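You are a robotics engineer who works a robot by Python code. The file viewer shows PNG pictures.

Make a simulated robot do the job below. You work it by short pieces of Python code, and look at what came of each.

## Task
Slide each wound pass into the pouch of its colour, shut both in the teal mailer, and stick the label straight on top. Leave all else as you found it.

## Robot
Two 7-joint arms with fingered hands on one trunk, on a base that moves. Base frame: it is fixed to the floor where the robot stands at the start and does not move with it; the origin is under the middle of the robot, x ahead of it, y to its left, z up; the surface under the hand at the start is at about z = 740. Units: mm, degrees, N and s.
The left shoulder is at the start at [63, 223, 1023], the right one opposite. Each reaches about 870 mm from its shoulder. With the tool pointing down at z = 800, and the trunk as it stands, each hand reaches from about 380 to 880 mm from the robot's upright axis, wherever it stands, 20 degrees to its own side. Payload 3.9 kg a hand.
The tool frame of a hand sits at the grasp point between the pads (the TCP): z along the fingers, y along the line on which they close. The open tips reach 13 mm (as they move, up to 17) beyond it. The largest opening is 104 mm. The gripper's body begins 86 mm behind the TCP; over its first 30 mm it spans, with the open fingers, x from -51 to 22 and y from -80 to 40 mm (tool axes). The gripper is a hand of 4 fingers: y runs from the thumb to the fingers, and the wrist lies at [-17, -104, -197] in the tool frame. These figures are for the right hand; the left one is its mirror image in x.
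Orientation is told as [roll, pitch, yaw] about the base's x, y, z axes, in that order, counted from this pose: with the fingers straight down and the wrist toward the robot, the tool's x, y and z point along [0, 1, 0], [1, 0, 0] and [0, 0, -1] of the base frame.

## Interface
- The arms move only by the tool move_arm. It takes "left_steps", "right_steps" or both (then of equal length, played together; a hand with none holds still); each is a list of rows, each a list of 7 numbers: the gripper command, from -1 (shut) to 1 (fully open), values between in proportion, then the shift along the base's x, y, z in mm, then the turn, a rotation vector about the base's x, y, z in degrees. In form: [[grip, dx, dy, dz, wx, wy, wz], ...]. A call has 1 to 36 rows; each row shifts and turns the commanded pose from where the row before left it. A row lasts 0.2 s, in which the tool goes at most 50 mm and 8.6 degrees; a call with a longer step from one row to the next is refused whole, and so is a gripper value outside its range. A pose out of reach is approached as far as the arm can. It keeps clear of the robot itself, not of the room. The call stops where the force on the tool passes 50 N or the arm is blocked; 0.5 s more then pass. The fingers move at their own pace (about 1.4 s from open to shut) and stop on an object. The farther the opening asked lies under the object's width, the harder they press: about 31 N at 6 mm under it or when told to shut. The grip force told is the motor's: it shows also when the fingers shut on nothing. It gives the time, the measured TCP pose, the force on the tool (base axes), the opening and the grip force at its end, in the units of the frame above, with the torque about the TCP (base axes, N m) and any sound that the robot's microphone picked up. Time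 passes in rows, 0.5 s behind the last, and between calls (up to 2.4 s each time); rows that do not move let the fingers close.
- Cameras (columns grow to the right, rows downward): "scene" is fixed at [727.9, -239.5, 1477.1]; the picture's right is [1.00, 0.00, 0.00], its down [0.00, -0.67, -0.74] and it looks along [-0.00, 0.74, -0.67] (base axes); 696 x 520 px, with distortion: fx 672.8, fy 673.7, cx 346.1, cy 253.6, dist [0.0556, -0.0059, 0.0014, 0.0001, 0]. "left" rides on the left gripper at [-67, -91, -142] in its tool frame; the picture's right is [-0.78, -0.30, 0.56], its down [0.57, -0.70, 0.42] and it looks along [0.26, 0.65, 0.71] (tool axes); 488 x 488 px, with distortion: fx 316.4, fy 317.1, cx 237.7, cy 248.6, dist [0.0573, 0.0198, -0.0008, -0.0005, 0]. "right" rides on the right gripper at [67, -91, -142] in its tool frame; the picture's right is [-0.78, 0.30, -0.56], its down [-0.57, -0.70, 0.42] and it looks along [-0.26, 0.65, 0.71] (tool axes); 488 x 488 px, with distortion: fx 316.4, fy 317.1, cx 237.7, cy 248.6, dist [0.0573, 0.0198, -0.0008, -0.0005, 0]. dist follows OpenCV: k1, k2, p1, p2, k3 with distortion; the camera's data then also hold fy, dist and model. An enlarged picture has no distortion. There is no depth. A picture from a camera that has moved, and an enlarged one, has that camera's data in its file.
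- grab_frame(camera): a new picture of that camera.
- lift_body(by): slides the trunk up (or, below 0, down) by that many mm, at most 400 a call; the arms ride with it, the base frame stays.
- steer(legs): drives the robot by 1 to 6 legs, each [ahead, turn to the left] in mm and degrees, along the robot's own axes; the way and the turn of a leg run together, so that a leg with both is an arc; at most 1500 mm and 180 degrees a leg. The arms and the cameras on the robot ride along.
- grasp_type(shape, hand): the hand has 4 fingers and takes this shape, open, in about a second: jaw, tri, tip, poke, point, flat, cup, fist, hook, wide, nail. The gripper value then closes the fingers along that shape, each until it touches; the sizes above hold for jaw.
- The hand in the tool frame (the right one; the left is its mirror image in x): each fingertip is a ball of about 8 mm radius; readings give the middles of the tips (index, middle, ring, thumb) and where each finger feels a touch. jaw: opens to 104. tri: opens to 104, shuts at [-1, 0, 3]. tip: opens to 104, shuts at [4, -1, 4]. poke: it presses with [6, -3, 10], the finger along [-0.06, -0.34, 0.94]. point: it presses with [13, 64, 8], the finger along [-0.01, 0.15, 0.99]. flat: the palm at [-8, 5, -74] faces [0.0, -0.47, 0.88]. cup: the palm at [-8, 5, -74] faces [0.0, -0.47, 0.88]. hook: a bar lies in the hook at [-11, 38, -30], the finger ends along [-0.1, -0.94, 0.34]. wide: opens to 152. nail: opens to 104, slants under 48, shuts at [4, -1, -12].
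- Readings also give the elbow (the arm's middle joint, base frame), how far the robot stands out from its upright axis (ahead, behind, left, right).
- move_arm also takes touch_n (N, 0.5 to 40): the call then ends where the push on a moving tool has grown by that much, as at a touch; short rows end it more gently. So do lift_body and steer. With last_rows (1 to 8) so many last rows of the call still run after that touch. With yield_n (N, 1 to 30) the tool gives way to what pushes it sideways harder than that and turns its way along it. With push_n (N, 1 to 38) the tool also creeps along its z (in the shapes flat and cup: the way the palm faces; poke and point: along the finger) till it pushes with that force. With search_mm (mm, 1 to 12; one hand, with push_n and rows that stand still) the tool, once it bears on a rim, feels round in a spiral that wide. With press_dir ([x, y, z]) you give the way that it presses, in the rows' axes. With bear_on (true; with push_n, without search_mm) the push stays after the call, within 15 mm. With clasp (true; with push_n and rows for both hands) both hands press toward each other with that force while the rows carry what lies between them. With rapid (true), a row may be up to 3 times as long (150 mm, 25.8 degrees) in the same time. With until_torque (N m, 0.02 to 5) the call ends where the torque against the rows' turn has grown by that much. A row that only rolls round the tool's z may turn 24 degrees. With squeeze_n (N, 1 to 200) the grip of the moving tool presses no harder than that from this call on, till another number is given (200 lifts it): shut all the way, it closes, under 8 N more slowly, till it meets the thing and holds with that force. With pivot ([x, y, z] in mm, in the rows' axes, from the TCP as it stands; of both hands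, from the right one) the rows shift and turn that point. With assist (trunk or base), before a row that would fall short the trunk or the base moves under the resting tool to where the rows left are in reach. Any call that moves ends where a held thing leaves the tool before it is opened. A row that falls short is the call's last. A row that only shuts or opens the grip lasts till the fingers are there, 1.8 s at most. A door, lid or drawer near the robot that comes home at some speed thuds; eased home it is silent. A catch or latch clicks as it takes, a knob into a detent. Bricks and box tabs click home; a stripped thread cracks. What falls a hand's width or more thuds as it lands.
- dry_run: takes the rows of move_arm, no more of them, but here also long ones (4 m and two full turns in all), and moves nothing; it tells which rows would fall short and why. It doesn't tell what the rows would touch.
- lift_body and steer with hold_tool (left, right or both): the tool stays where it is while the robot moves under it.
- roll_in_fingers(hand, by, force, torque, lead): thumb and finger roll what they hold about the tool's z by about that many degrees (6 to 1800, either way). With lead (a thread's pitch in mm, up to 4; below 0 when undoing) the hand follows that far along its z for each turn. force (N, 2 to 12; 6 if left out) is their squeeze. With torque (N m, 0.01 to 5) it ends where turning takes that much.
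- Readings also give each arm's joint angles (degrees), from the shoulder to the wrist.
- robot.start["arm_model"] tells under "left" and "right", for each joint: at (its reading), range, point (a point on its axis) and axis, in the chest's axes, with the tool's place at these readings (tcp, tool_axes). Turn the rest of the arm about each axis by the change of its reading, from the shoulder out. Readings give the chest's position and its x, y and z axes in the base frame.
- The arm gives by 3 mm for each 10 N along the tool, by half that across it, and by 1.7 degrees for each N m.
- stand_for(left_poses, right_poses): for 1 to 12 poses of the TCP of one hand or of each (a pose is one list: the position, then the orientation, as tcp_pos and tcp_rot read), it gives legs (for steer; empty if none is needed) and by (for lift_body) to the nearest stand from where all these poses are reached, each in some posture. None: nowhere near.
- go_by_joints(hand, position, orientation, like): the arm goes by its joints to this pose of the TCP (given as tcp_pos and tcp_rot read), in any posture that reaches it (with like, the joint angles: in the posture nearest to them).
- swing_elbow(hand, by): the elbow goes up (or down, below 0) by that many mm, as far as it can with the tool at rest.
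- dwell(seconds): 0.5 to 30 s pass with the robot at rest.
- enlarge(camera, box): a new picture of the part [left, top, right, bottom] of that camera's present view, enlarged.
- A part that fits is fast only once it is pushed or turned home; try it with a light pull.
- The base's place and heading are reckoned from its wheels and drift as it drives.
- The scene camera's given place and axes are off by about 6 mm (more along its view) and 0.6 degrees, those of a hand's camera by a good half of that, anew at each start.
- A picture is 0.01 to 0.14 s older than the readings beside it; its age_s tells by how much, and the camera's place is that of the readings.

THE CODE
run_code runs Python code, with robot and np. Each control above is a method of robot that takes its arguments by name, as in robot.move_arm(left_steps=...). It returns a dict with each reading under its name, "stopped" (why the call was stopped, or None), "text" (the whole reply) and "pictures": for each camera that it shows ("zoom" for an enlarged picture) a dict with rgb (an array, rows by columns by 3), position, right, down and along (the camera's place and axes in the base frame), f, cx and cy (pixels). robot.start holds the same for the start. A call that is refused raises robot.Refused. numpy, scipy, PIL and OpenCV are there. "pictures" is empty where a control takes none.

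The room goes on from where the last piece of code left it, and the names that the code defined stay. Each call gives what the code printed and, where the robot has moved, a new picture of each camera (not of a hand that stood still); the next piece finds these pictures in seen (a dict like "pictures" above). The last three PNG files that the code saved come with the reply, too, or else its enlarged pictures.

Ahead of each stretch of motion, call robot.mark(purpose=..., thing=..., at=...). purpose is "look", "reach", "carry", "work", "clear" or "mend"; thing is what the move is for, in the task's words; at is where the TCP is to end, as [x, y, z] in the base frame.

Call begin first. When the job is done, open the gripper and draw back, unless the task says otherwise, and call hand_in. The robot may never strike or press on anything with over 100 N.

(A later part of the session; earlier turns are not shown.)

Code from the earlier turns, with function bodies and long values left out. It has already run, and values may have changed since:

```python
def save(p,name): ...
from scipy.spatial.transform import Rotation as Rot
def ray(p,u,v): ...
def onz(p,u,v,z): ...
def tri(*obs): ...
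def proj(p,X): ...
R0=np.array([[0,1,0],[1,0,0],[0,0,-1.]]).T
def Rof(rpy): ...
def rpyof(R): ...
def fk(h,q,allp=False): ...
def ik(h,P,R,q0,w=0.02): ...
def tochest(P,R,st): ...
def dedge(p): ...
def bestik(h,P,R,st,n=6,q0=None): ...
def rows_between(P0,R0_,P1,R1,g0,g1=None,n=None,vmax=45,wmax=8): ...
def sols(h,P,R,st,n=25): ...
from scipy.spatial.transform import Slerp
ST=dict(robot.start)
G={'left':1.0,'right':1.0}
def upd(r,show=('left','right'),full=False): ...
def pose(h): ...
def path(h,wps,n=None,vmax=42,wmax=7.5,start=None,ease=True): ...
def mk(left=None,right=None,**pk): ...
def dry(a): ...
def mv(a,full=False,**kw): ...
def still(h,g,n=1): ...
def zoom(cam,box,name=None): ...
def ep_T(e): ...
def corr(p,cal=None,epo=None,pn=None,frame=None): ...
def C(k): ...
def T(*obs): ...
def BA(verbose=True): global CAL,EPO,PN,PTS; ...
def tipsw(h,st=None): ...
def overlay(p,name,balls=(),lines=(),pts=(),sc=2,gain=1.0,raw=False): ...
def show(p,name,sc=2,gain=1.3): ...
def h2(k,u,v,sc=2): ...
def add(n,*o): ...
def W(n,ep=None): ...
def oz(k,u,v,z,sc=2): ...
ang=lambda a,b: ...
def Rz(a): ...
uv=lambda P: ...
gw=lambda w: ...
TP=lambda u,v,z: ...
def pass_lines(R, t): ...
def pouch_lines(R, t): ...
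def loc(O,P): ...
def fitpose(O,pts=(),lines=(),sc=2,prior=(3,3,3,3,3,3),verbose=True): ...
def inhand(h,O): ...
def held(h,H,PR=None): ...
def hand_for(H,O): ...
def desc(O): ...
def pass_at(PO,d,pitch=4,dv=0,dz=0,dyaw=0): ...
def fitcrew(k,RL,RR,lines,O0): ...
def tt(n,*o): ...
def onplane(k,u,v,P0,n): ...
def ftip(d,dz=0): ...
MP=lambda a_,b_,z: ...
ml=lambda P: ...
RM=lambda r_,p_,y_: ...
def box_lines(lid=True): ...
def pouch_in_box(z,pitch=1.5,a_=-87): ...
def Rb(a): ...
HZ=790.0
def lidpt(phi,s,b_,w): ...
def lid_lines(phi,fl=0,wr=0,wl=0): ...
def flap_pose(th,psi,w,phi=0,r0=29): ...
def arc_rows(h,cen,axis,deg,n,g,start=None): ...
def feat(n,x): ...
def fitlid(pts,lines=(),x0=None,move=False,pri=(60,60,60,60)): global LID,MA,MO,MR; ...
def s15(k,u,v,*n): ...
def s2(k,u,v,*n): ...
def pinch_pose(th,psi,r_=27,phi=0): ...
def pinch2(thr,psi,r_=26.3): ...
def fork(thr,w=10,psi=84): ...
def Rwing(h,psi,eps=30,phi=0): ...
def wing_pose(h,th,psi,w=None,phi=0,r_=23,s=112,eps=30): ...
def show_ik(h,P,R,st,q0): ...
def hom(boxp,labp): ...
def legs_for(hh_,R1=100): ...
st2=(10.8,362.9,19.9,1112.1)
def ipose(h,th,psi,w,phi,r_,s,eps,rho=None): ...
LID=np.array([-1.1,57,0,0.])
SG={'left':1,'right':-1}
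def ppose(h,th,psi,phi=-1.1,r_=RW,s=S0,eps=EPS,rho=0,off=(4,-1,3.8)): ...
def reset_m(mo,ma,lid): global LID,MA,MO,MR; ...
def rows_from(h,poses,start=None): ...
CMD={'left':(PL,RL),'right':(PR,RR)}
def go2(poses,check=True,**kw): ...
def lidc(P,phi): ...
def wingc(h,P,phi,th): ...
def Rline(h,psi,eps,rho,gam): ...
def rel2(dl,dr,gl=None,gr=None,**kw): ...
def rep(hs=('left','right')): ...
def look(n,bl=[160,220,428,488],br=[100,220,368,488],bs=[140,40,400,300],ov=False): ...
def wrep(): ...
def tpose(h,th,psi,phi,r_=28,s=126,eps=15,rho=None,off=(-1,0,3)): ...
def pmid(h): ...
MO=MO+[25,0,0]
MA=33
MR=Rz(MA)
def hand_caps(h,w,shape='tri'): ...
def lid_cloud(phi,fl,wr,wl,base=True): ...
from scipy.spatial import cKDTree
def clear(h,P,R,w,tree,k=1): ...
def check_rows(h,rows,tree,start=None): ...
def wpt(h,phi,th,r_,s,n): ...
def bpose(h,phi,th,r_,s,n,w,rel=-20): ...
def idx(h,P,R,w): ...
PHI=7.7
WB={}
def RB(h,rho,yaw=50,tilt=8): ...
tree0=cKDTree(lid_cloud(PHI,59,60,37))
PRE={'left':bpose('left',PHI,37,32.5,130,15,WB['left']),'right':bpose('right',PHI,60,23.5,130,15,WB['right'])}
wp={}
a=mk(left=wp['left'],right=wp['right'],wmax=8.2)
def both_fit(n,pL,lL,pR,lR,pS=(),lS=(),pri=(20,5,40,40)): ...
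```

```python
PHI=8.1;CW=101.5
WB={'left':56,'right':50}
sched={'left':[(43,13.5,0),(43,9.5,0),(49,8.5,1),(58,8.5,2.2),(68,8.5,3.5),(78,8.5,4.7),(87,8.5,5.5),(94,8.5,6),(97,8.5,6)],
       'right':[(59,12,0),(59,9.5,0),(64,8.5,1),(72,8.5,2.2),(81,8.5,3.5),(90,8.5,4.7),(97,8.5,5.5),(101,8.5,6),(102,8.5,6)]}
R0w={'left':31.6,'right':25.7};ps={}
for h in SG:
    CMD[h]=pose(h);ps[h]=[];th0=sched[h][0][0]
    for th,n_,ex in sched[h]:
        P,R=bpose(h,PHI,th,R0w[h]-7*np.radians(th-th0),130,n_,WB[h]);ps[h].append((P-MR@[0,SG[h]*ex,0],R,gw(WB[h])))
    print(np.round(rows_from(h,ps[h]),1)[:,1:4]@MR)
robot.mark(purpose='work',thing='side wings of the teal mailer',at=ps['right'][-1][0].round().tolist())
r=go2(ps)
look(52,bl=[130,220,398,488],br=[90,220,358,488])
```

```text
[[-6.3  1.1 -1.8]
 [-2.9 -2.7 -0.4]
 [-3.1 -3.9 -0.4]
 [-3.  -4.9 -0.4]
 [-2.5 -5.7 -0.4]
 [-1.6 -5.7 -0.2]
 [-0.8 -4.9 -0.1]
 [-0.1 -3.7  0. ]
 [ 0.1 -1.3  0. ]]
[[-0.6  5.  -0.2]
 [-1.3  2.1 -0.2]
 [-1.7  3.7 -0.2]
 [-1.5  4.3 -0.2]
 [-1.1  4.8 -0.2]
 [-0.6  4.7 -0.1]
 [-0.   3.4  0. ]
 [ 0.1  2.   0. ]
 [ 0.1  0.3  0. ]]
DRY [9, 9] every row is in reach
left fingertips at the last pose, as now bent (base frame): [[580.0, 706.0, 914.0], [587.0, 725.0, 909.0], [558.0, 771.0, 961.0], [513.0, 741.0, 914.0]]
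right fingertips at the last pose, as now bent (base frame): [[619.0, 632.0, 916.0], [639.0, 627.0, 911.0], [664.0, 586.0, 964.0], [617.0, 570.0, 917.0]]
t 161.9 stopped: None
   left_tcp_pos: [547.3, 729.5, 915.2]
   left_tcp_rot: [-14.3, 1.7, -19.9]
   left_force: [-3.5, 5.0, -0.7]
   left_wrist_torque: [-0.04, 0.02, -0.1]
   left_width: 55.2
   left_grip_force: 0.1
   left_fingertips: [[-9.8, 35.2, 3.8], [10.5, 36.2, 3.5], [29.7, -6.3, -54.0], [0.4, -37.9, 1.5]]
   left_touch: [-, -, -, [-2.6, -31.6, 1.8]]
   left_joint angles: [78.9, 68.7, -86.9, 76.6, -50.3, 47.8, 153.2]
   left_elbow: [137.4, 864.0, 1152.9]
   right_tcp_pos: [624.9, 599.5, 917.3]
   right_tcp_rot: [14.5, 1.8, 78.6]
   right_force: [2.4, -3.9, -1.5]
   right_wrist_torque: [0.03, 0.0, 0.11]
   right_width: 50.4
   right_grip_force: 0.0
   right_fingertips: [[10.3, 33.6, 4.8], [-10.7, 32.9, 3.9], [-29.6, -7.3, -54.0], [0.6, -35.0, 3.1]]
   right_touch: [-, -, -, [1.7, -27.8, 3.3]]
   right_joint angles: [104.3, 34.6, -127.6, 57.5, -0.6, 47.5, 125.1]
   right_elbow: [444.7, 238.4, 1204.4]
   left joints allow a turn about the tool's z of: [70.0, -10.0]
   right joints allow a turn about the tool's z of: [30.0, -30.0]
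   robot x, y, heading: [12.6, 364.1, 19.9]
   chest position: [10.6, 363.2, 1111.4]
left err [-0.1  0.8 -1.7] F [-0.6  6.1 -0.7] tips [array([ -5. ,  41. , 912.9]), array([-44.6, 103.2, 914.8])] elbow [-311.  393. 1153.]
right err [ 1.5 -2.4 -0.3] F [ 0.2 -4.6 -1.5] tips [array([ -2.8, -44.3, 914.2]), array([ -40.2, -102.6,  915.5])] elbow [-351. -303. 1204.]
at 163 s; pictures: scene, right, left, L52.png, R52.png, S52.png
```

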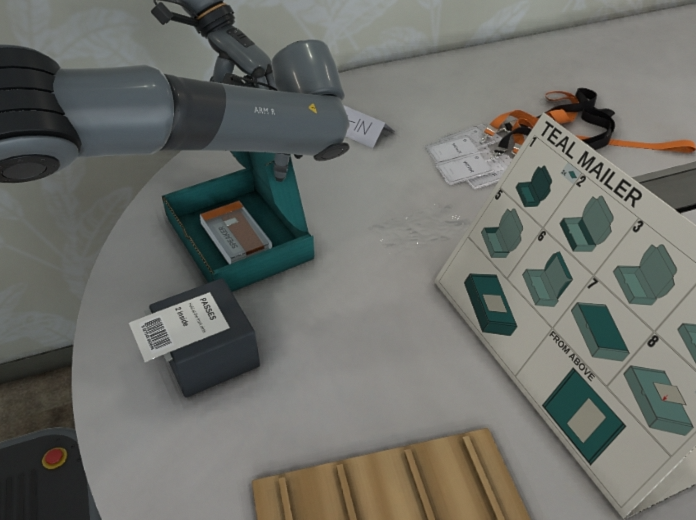

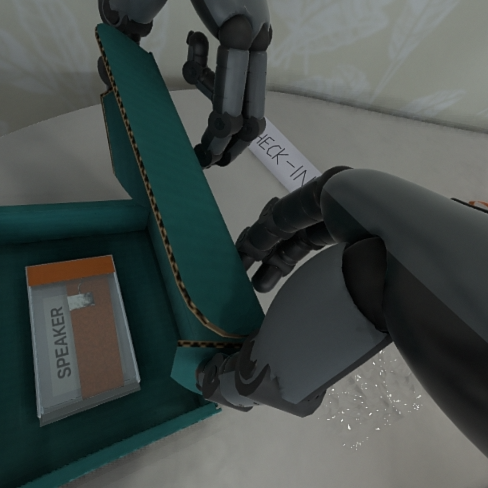

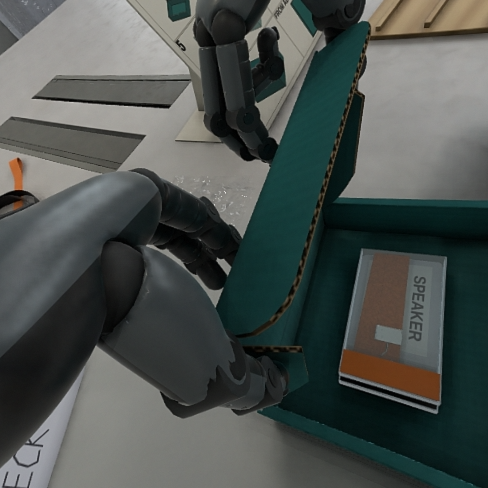

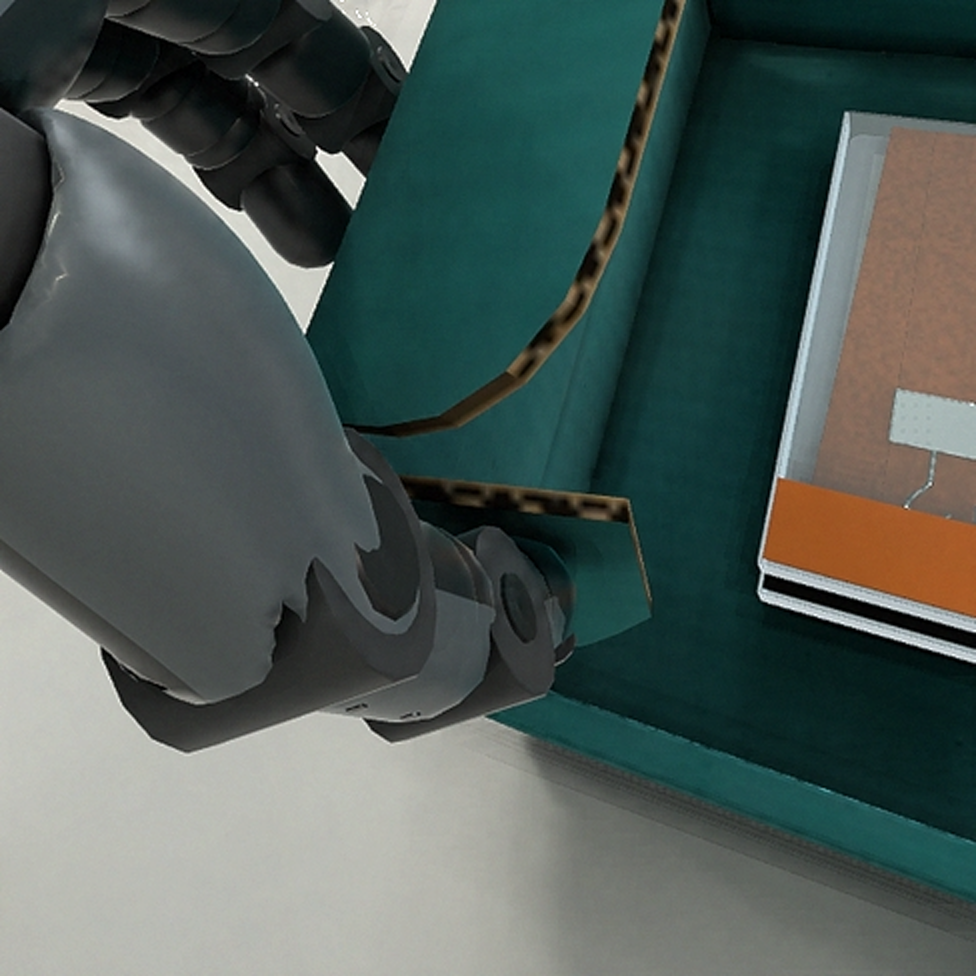

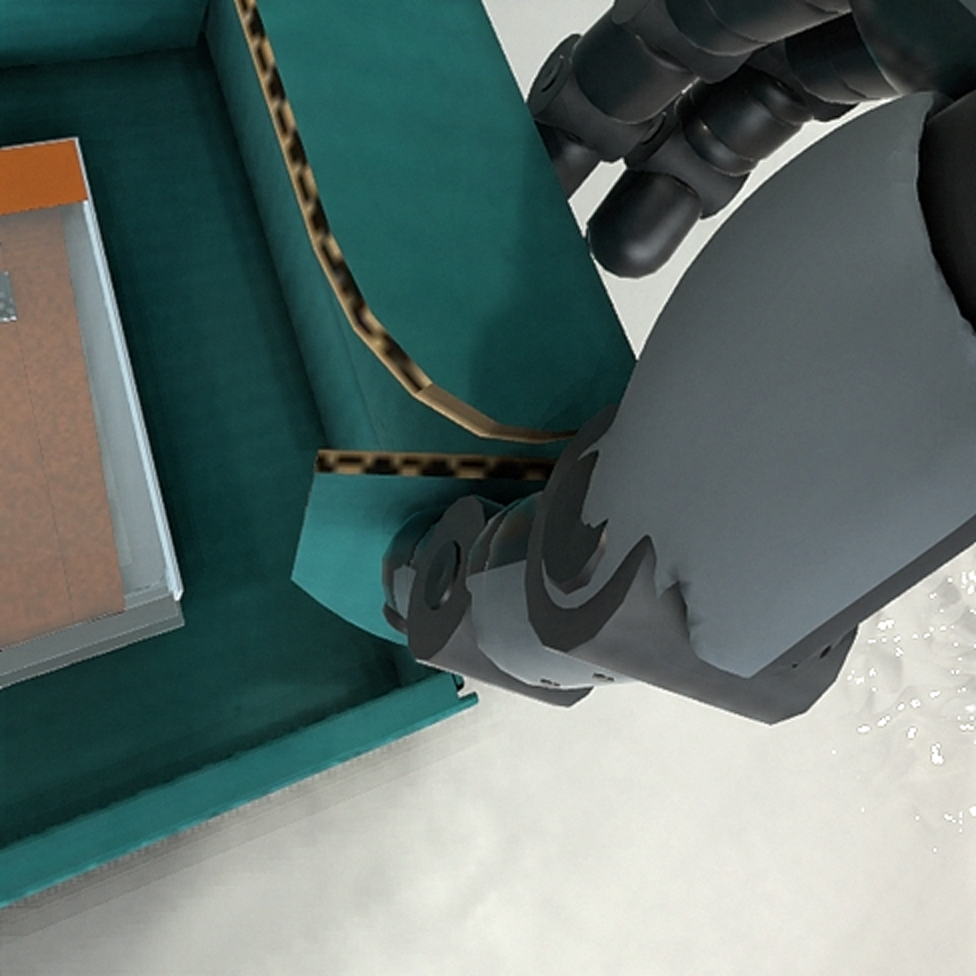

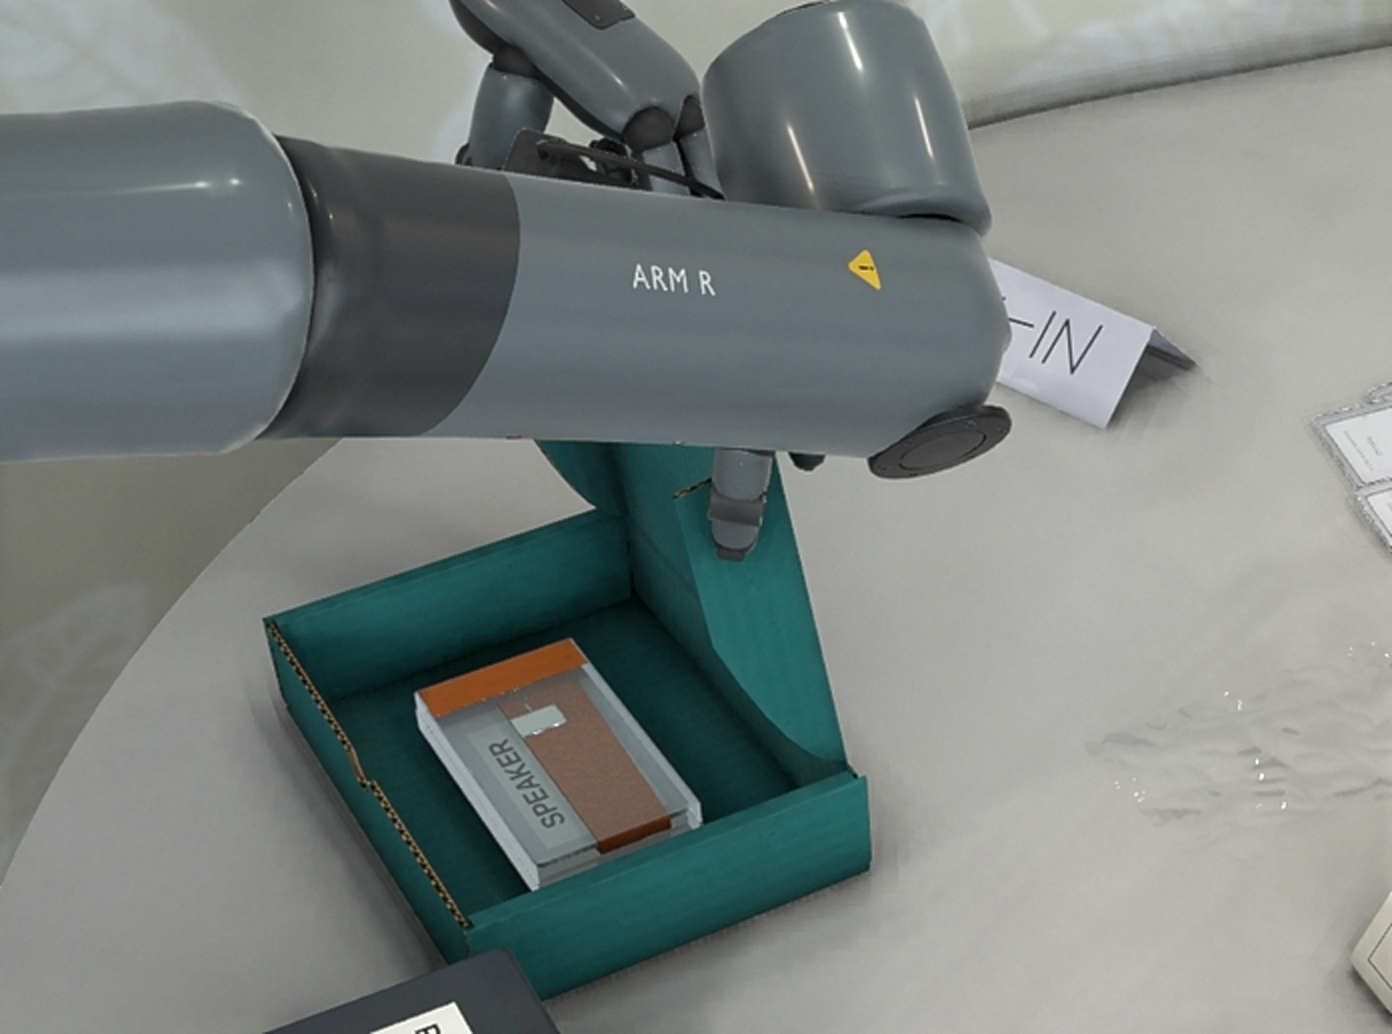

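```python
LID[:]=[8,57,105,100]
both_fit(52,[(630,510,'wtipL'),(652,612,'wbendL')],[(432,0,'cornL','cornR'),(310,325,'cornL','cornR'),(672,5,'ftopL','ftopR'),(612,215,'ftopL','ftopR'),(420,490,'wrootL','wtipL'),(970,900,'BtL','FtL')],
  [(316,462,'wtipR'),(292,578,'wbendR'),(478,701,'BtR')],[(481,0,'cornL','cornR'),(632,352,'cornL','cornR'),(246,5,'ftopL','ftopR'),(322,240,'ftopL','ftopR'),(545,469,'wrootR','wtipR'),(5,905,'BtR','FtR')],
  [(263,619,'FtL'),(464,930,'FtR'),(866,777,'BtR'),(870,869,'BbR'),(674,495,'wtipR'),(714,648,'wbendR')])
```

```text
lid,flap,wingR,wingL [  7.1  59.5 114.1 103.5] box moved [-2.5 -3.9  0.3] res [-7.   1.1 -2.2 -0.6  6.4  1.9  2.9 -1.6 -4.5 -2.4 -0.4 -1.  -3.3  0.5 -3.5 -0.5 -1.9 -0.  -0.   0.1 -0.1 -1.4 -4.3 -0.7 -1.6 -1.   2.3  5.2 -0.6
 -2.2  2.   0.9  0.8 -8.1]
[598.7 670.6   0. ] 29.750882541319452
left thumb (s,r,n) [128.7  22.3  10.1] index (s,b,w) [122.   43.1 -14.8]
right thumb (s,r,n) [129.1  19.2   7.7] index (s,b,w) [123.1 -42.1 -16.6]
at 163 s; pictures: none, as the robot has not moved
```

```python
def hinge_rot(P,R,dphi):
    H=MP(-0.3,0,HZ);Q=MR@Rb(-dphi)@MR.T;return H+Q@(P-H),Q@R
WB={'left':49,'right':41};ps={}
dph=[1.5,4,9,15,22,29,35,40,43]
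for h in SG:
    CMD[h]=pose(h);P,R=CMD[h];w0=(G[h]+1)*52;ps[h]=[]
    for i,d_ in enumerate(dph):
        f_=min(1,(i+1)/2);w=w0+(WB[h]-w0)*f_
        ps[h].append((*hinge_rot(P+R@[0,(w-w0)/2,0]+MR@[0,SG[h]*1.0*f_,-0.8*f_],R,d_),gw(w)))
a={h+'_steps':rows_from(h,p) for h,p in ps.items()};dry(a)
a2={h+'_steps':rows_from(h,p+[(*hinge_rot(*p[-1][:2],d_),p[-1][2]) for d_ in(6,12,18,24)]) for h,p in ps.items()};dry(a2)
```

```text
DRY [9, 9] every row is in reach
left fingertips at the last pose, as now bent (base frame): [[502.0, 668.0, 879.0], [510.0, 687.0, 886.0], [451.0, 714.0, 923.0], [447.0, 706.0, 852.0]]
right fingertips at the last pose, as now bent (base frame): [[546.0, 587.0, 881.0], [565.0, 583.0, 888.0], [559.0, 521.0, 926.0], [551.0, 524.0, 857.0]]
DRY [13, 13] every row is in reach
left fingertips at the last pose, as now bent (base frame): [[478.0, 654.0, 836.0], [481.0, 670.0, 849.0], [412.0, 692.0, 868.0], [435.0, 698.0, 800.0]]
right fingertips at the last pose, as now bent (base frame): [[521.0, 573.0, 838.0], [537.0, 567.0, 850.0], [519.0, 499.0, 871.0], [536.0, 516.0, 805.0]]
at 163 s; pictures: scene
```

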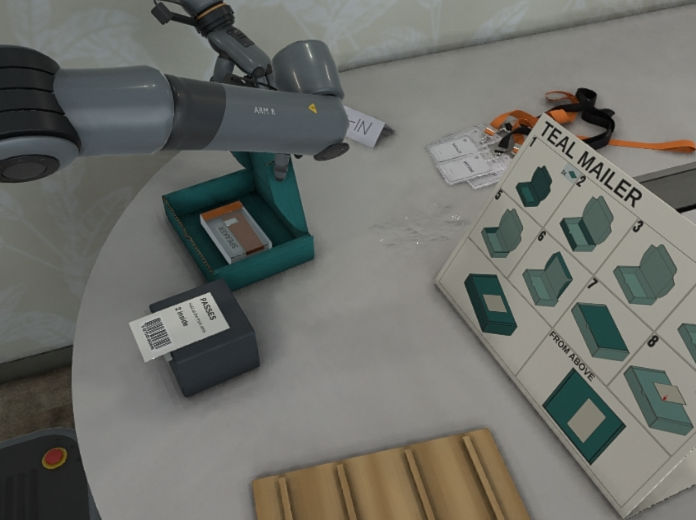

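```python
oldb=lambda X:(Rz(19.88).T@(np.array(X)-[590.7,693.8,0]))
def ik_el(h,P,R,q0,st=st2):
    p,r_=tochest(P,R,st);q,e=ik(h,p,r_,q0,w=0.05);pts=fk(h,q,True)[2];f=lambda x:Rz(st[2])@x+[st[0],st[1],st[3]]
    return q,e,f(pts[3]),f(pts[5])
for h in SG:
    q=np.array(ST[h+'_joint angles']);p=ps[h]
    for P,R,g in p+[(*hinge_rot(*p[-1][:2],d_),0) for d_ in(6,12,18)]:
        q,e,E,Wr=ik_el(h,P,R,q);print(h,round(e,1),q.round(),'elbow(old frame)',oldb(E).round(),'wrist',oldb(Wr).round())
print(ST['stands out'],oldb(ST['left_elbow']))
```

```text
left 0.0 [ 79.  70. -87.  79. -51.  46. 154.] elbow(old frame) [-374.  319. 1155.] wrist [ -73.  162. 1103.]
left 0.0 [ 78.  73. -87.  83. -53.  43. 154.] elbow(old frame) [-383.  326. 1158.] wrist [ -88.  161. 1101.]
left 0.0 [ 78.  76. -87.  90. -57.  36. 156.] elbow(old frame) [-398.  337. 1163.] wrist [-114.  156. 1095.]
left 0.0 [ 78.  80. -89.  97. -63.  29. 159.] elbow(old frame) [-414.  347. 1169.] wrist [-145.  151. 1085.]
left 0.1 [ 79.  84. -91. 104. -74.  20. 166.] elbow(old frame) [-428.  355. 1176.] wrist [-180.  145. 1069.]
left 0.7 [ 111.   80. -134.  110.  -72.   -1.  169.] elbow(old frame) [-420.  326. 1247.] wrist [-211.  140. 1049.]
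left 0.2 [ 115.   78. -145.  116.  -53.  -17.  146.] elbow(old frame) [-418.  320. 1255.] wrist [-238.  135. 1029.]
left 0.1 [ 112.   79. -145.  119.  -50.  -25.  137.] elbow(old frame) [-417.  325. 1244.] wrist [-257.  131. 1010.]
left 0.0 [ 110.   78. -145.  121.  -50.  -30.  134.] elbow(old frame) [-415.  326. 1238.] wrist [-269.  129.  998.]
left 0.0 [ 105.   77. -145.  122.  -52.  -40.  130.] elbow(old frame) [-406.  326. 1225.] wrist [-289.  126.  972.]
left 0.0 [ 100.   74. -145.  122.  -54.  -50.  127.] elbow(old frame) [-393.  322. 1210.] wrist [-306.  123.  944.]
left 0.0 [  95.   70. -144.  120.  -56.  -60.  124.] elbow(old frame) [-378.  316. 1190.] wrist [-320.  120.  914.]
right 0.0 [ 105.   37. -127.   62.   -2.   44.  124.] elbow(old frame) [-292. -386. 1210.] wrist [  -4. -222. 1105.]
right 0.0 [ 105.   40. -126.   67.   -3.   40.  123.] elbow(old frame) [-298. -400. 1217.] wrist [ -19. -227. 1103.]
right 0.0 [ 106.   45. -124.   76.   -6.   31.  121.] elbow(old frame) [-307. -423. 1224.] wrist [ -46. -232. 1097.]
right 0.0 [ 104.   51. -122.   85.   -9.   22.  118.] elbow(old frame) [-317. -447. 1224.] wrist [ -77. -237. 1087.]
right 0.0 [ 101.   56. -118.   94.  -14.   11.  114.] elbow(old frame) [-327. -473. 1215.] wrist [-112. -243. 1071.]
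right 0.0 [  96.   60. -114.  101.  -19.    2.  110.] elbow(old frame) [-337. -497. 1196.] wrist [-144. -249. 1051.]
right 0.0 [  89.   63. -109.  105.  -25.   -5.  107.] elbow(old frame) [-346. -515. 1173.] wrist [-170. -253. 1031.]
right 0.0 [  82.   65. -104.  108.  -32.  -10.  106.] elbow(old frame) [-353. -527. 1151.] wrist [-190. -257. 1012.]
right 0.0 [  78.   65. -101.  109.  -36.  -12.  106.] elbow(old frame) [-358. -534. 1136.] wrist [-201. -259. 1000.]
right 0.1 [ 70.  65. -96. 109. -47. -16. 107.] elbow(old frame) [-368. -543. 1109.] wrist [-222. -262.  974.]
right 0.1 [ 63.  65. -93. 109. -58. -21. 110.] elbow(old frame) [-376. -547. 1086.] wrist [-239. -265.  946.]
right 0.0 [ 60.  63. -92. 107. -69. -26. 114.] elbow(old frame) [-380. -547. 1070.] wrist [-254. -268.  916.]
[735.0, 237.0, 500.0, 337.0] [-368.4  314.2 1152.9]
at 163 s; pictures: none, as the robot has not moved
```

```python
ps={};dph=[1,3,6,10,14,18,21.5,25,28.5,32,35.5,39,41.5,43]
for h in SG:
    CMD[h]=pose(h);P,R=CMD[h];w0=(G[h]+1)*52;ps[h]=[]
    for i,d_ in enumerate(dph):
        f_=min(1,(i+1)/2);w=w0+(WB[h]-w0)*f_
        ps[h].append((*hinge_rot(P+R@[0,(w-w0)/2,0]+MR@[0,SG[h]*0.7*f_,-0.8*f_],R,d_),gw(w)))
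robot.mark(purpose='work',thing='lid of the teal mailer',at=ps['right'][-1][0].round().tolist())
r=go2(ps,check=False);print(oldb(ST['left_elbow']))
look(53,bl=[150,150,488,488],br=[0,150,338,488])
```

```text
t 167.8 stopped: None
   left_tcp_pos: [475.2, 689.7, 870.6]
   left_tcp_rot: [20.8, -24.7, -27.4]
   left_force: [-1.9, 2.7, 2.4]
   left_wrist_torque: [-0.03, 0.0, 0.05]
   left_width: 45.7
   left_grip_force: 0.6
   left_fingertips: [[-10.5, 30.1, 4.1], [11.0, 29.5, 3.8], [29.6, -5.8, -57.0], [2.4, -33.4, 3.0]]
   left_touch: [[-13.9, 26.0, 5.8], -, -, [-3.2, -27.3, 3.8]]
   left_joint angles: [-0.4, 23.4, 2.5, 119.4, -132.8, 55.5, 139.0]
   left_elbow: [-14.8, 718.2, 846.6]
   right_tcp_pos: [552.0, 553.1, 875.1]
   right_tcp_rot: [-20.2, -25.4, 85.8]
   right_force: [-0.8, -3.0, 1.1]
   right_wrist_torque: [0.02, 0.0, -0.04]
   right_width: 40.0
   right_grip_force: 0.3
   right_fingertips: [[9.4, 27.0, 3.5], [-10.7, 26.0, 2.6], [-29.9, -7.2, -54.6], [-1.1, -31.6, 3.2]]
   right_touch: [[14.1, 23.6, 5.8], -, -, [0.4, -24.3, 2.4]]
   right_joint angles: [76.9, 65.2, -100.4, 109.3, -33.9, -12.5, 102.8]
   right_elbow: [434.0, 70.5, 1133.9]
   left joints allow a turn about the tool's z of: [300.0, -30.0]
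   right joints allow a turn about the tool's z of: [140.0, -310.0]
   robot x, y, heading: [12.6, 364.1, 19.9]
   chest position: [10.0, 363.7, 1113.0]
left err [ 0.2 -2.1  1.4] F [-0.3  3.3  2.4] tips [array([-88.2,  47.7, 876.3]), array([-111. ,  104.5,  854.9])] elbow [-509.  346.  847.]
right err [-1.1 -0.   2.9] F [-2.2 -2.2  1.1] tips [array([-90. , -52. , 880.8]), array([-112.4, -102.7,  859.2])] elbow [-441. -439. 1134.]
[-561.1  228.8  846.6]
at 168 s; pictures: scene, right, left, L53.png, R53.png, S53.png
```

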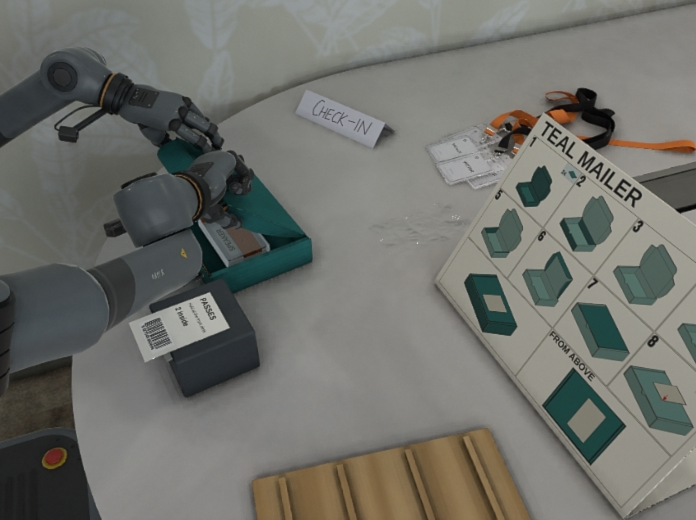

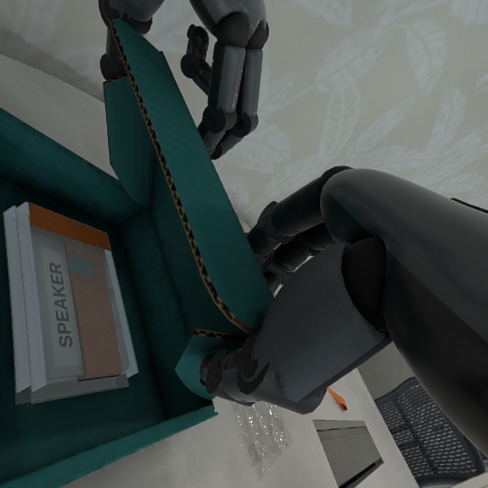

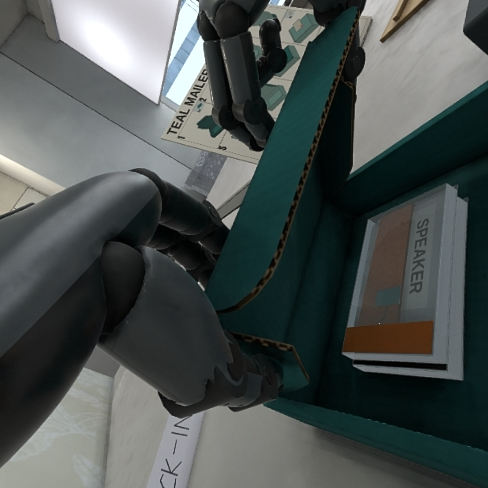

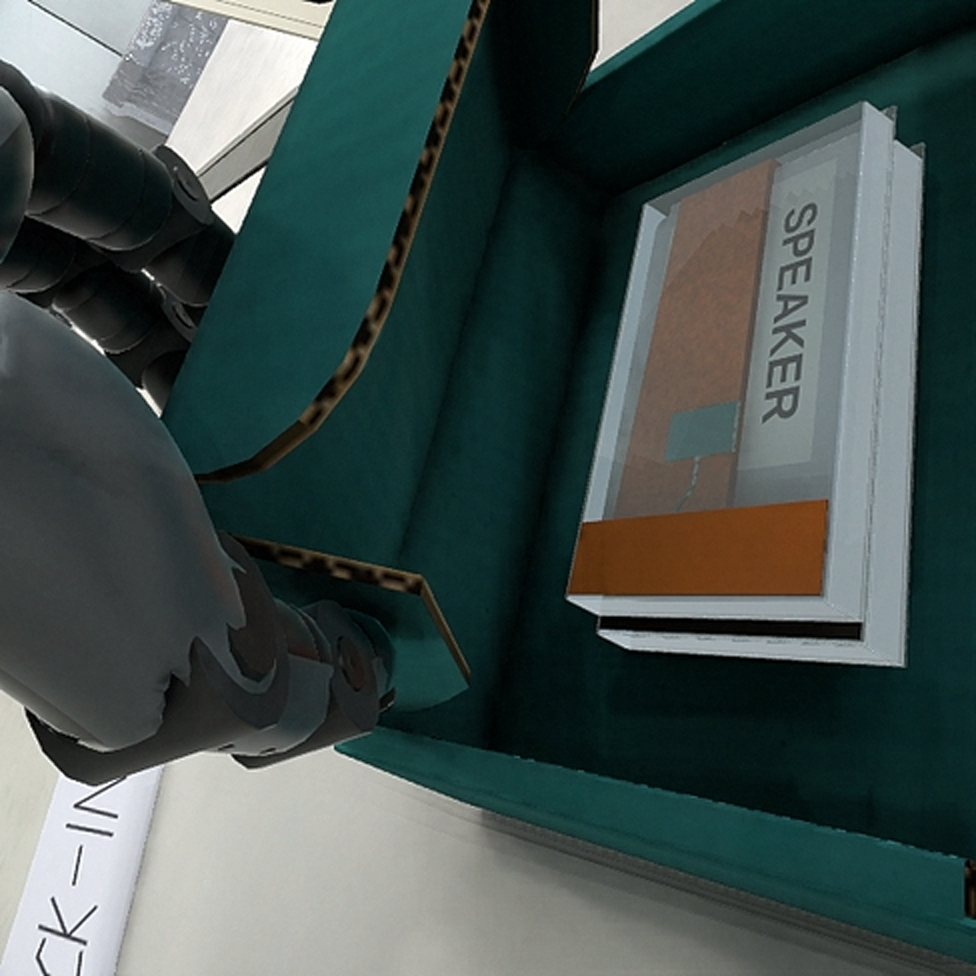

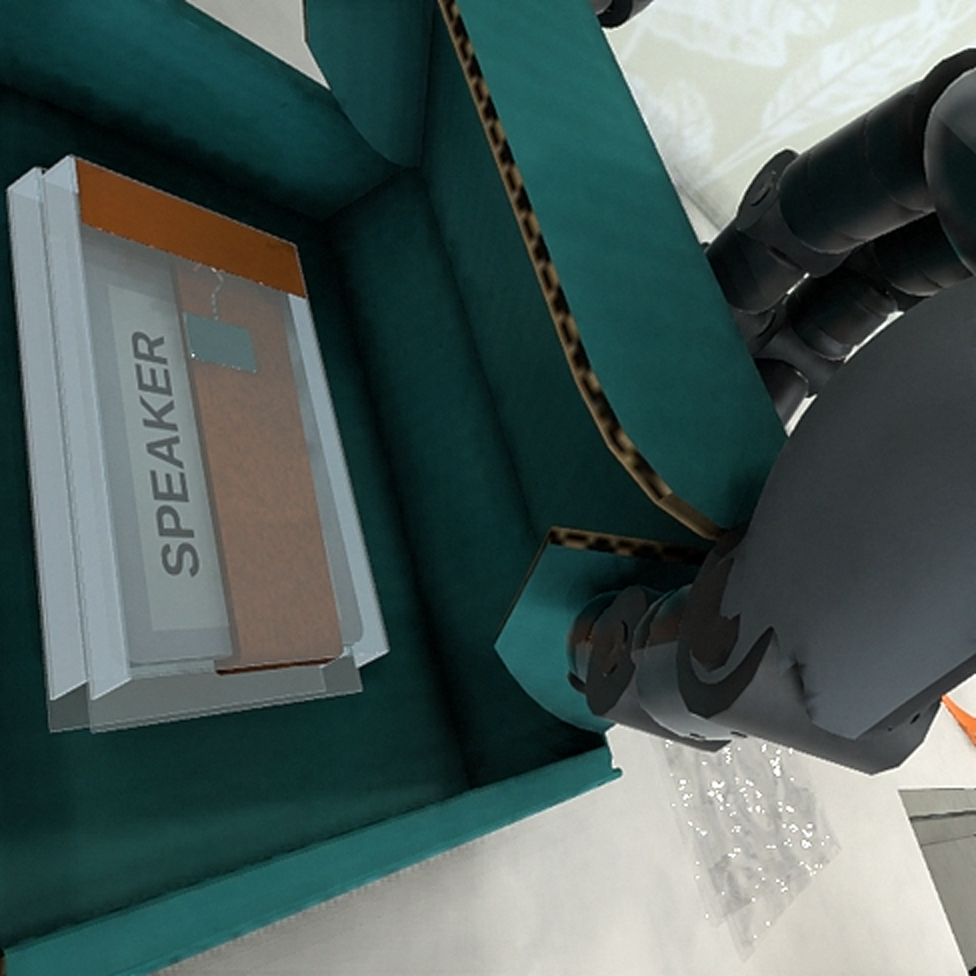

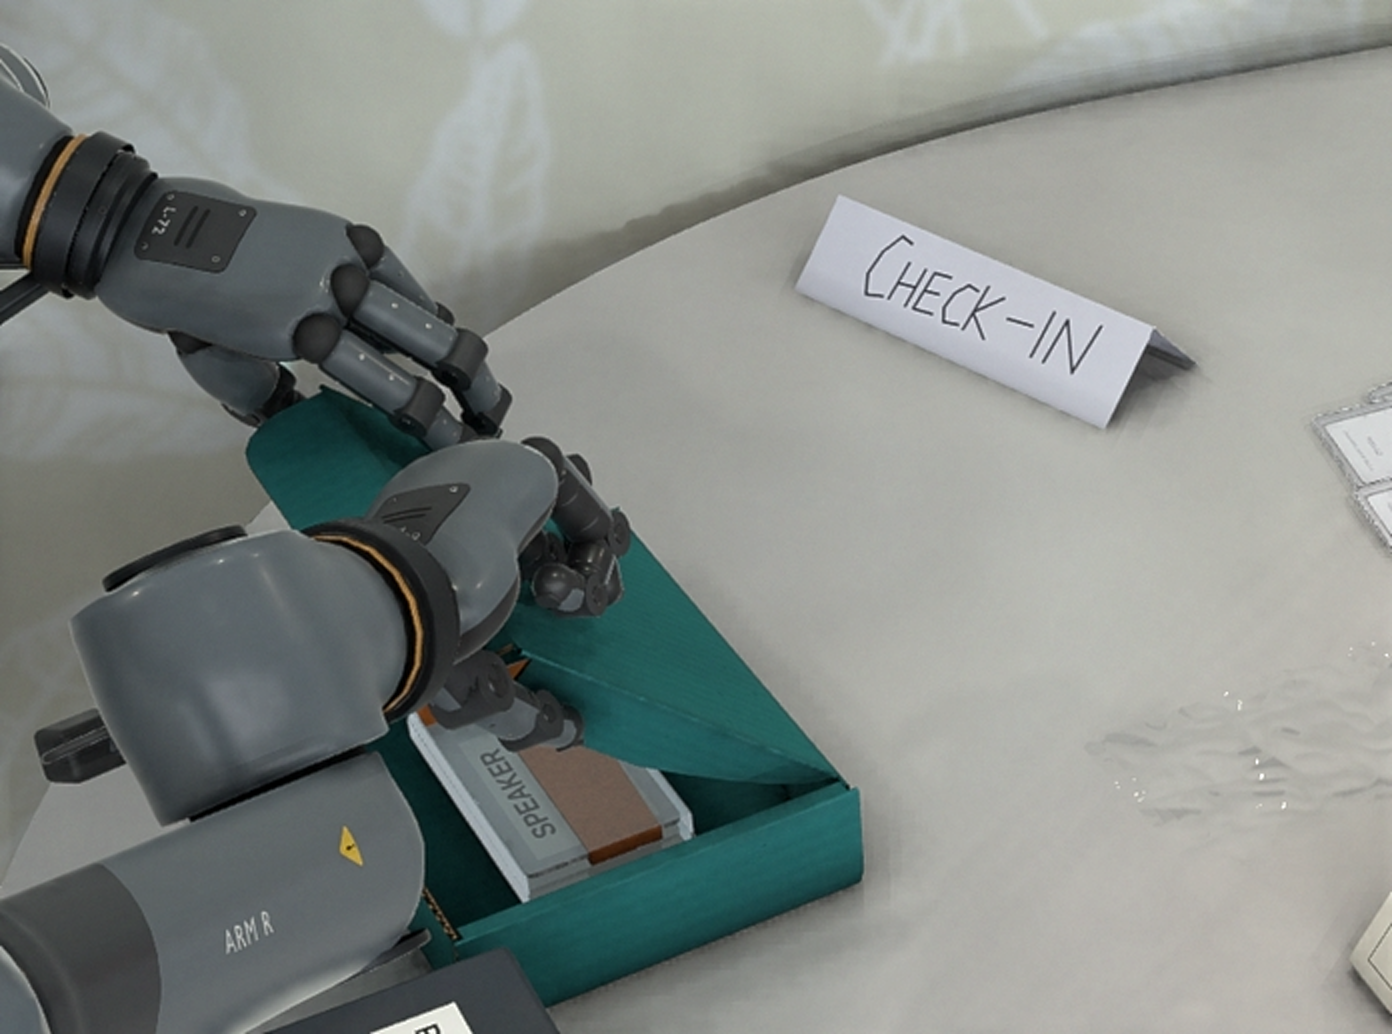

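```python
LID[:]=[48,57,110,98]
both_fit(53,[(421,582,'wtipL'),(468,683,'wbendL'),(335,748,'BtL')],[(324,0,'cornL','cornR'),(163,415,'cornL','cornR'),(481,5,'ftopL','ftopR'),(385,290,'ftopL','ftopR'),(250,548,'wrootL','wtipL'),(970,962,'BtL','FtL')],
  [(552,535,'wtipR'),(495,647,'wbendR'),(621,772,'BtR')],[(590,0,'cornL','cornR'),(785,430,'cornL','cornR'),(446,5,'ftopL','ftopR'),(578,360,'ftopL','ftopR'),(700,553,'wrootR','wtipR'),(100,968,'BtR','FtR')],
  [(456,940,'FtR'),(858,788,'BtR'),(862,880,'BbR'),(323,391,'cornL')])
print([ml(np.array([*x,814.7])+[-5.2,2.1,0]).round() for x in[(428.1,370.5),(463.9,303.7),(563.9,357.8),(528.1,424.7)]])
for h in SG:
    P,R=pose(h);print(h,'cam',ml(P+R@[-SG[h]*67,-91,-142]).round(),'wrist',ml(P+R@[SG[h]*17,-104,-197]).round())
print(MO-83.5*MR[:,0]-[492.7,655.8,0])
```

```text
lid,flap,wingR,wingL [ 46.7  59.2 120.6  98.6] box moved [-3.1 -4.2  0.6] res [-9.4 -0.  -4.3 -1.2  0.2  1.1 -0.1  0.8 -0.5 -3.1 -4.5 -3.4 -2.   0.2 -2.3 -3.  -0.6 -2.5 -0.5 -5.6 -3.5  4.   3.5  3.  -1.1 11.2 -3.1 -3.6 -2.5
 -4.2  1.2  1.9]
[595.7 666.4   0. ] 30.307843958502186
left thumb (s,r,n) [120.9  23.5  10.3] index (s,b,w) [119.4  50.7  -6. ]
right thumb (s,r,n) [126.3  21.4  11. ] index (s,b,w) [124.5 -49.1  -7.4]
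[array([-297., -166.,  815.]), array([-300., -242.,  815.]), array([-187., -246.,  815.]), array([-184., -170.,  815.])]
left cam [-256.  129.  932.] wrist [-231.  199. 1000.]
right cam [-260. -119.  936.] wrist [-237. -191. 1003.]
[ 30.9 -31.5   0. ]
at 168 s; pictures: none, as the robot has not moved
```

```python
PH0=47.0;ps={};shift=np.array([-12,21,0.])
for h in SG:
    CMD[h]=pose(h);P,R=CMD[h];w0=(G[h]+1)*52;it=np.array(ST[h+'_fingertips'][0]);I0=P+R@it;ps[h]=[]
    for phi,fr_,fs,dw in[(49,.1,0.02,0),(53,.35,.15,0),(57,.6,.4,0),(61,.8,.68,0),(64,.95,.9,2),(67,1,1,7),(69,1,1,13),(70,1,1,18)]:
        I,_=hinge_rot(I0,R,phi-PH0);R2=hinge_rot(I0,R,8*fr_)[1]
        ps[h].append((I+shift*fs-R2@(it+[0,dw/2,0]),R2,gw(w0+dw)))
    P,R,g=ps[h][-1];MO+=shift
    print(h,clear(h,P,R,(g+1)*52,cKDTree(lid_cloud(70,58,90,90)),4),'cam',ml(P+R@[-SG[h]*67,-91,-142]).round());MO-=shift
robot.mark(purpose='work',thing='lid of the teal mailer',at=ps['right'][-1][0].round().tolist())
r=go2(ps);MO+=shift;LID[:]=[70,58,90,90];rep()
look(54,bl=[150,150,488,488],br=[0,150,338,488],bs=[110,80,370,340])
```

```text
left [('index0.0', np.float64(-0.9)), ('index0.1', np.float64(2.0)), ('index0.2', np.float64(5.0)), ('thumb0.0', np.float64(7.8))] cam [-293.  136.  863.]
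right [('index0.0', np.float64(-1.0)), ('thumb0.0', np.float64(-0.5)), ('thumb0.1', np.float64(0.5)), ('thumb0.2', np.float64(1.9))] cam [-299. -126.  866.]
DRY [8, 8] every row is in reach
left fingertips at the last pose, as now bent (base frame): [[456.0, 682.0, 833.0], [461.0, 700.0, 841.0], [402.0, 721.0, 879.0], [411.0, 719.0, 808.0]]
right fingertips at the last pose, as now bent (base frame): [[509.0, 581.0, 834.0], [527.0, 575.0, 842.0], [516.0, 517.0, 878.0], [517.0, 528.0, 810.0]]
t 169.9 stopped: None
   left_tcp_pos: [433.5, 701.4, 824.6]
   left_tcp_rot: [28.4, -29.1, -30.9]
   left_force: [0.1, -0.4, 0.1]
   left_wrist_torque: [-0.02, 0.0, 0.04]
   left_width: 67.2
   left_grip_force: 0.1
   left_fingertips: [[-10.7, 44.2, 3.5], [11.3, 40.8, 4.1], [29.9, -7.2, -54.1], [-0.3, -41.3, 3.3]]
   left_touch: [[-14.7, 40.8, 7.3], -, -, -]
   left_joint angles: [-15.8, 25.9, 0.7, 120.0, -121.9, 36.2, 121.2]
   left_elbow: [-91.7, 696.4, 854.1]
   right_tcp_pos: [515.8, 552.8, 827.4]
   right_tcp_rot: [-27.5, -29.5, 89.5]
   right_force: [-0.4, 0.1, 1.0]
   right_wrist_torque: [0.02, 0.01, 0.03]
   right_width: 62.6
   right_grip_force: 6.2
   right_fingertips: [[11.3, 40.6, 4.4], [-10.8, 36.6, 4.3], [-29.9, -7.2, -54.6], [-0.1, -41.5, 3.1]]
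   right_touch: [[14.7, 36.2, 6.8], -, -, [5.0, -36.3, 3.7]]
   right_joint angles: [62.5, 62.1, -94.9, 110.6, -49.4, -22.7, 102.2]
   right_elbow: [428.6, 57.7, 1074.7]
   left joints allow a turn about the tool's z of: [300.0, -40.0]
   right joints allow a turn about the tool's z of: [160.0, -310.0]
   robot x, y, heading: [12.6, 364.1, 19.9]
   chest position: [10.5, 363.8, 1112.9]
left err [-0.3  0.  -1.2] F [-0.1 -0.4  0.1] tips [array([-108.6,   71. ,  839. ]), array([-137.9,  143. ,  801.9])] elbow [-578.  373.  854.]
right err [ 0.2  0.5 -1.4] F [-0.3  0.3  1. ] tips [array([-112.8,  -19.5,  839.5]), array([-142.8,  -88.4,  804.6])] elbow [-451. -441. 1075.]
left TCP [-122.6   87.9  824.6] F [-0.1 -0.4  0.1] tips [array([-108.9,   46.8,  839. ]), array([-138.1,  118.8,  801.9])] elbow [-579.  349.  854.]
right TCP [-126.5  -81.9  827.4] F [-0.3  0.3  1. ] tips [array([-113. ,  -43.6,  839.5]), array([-143.1, -112.6,  804.6])] elbow [-452. -465. 1075.]
at 170 s; pictures: scene, right, left, L54.png, R54.png, S54.png
```

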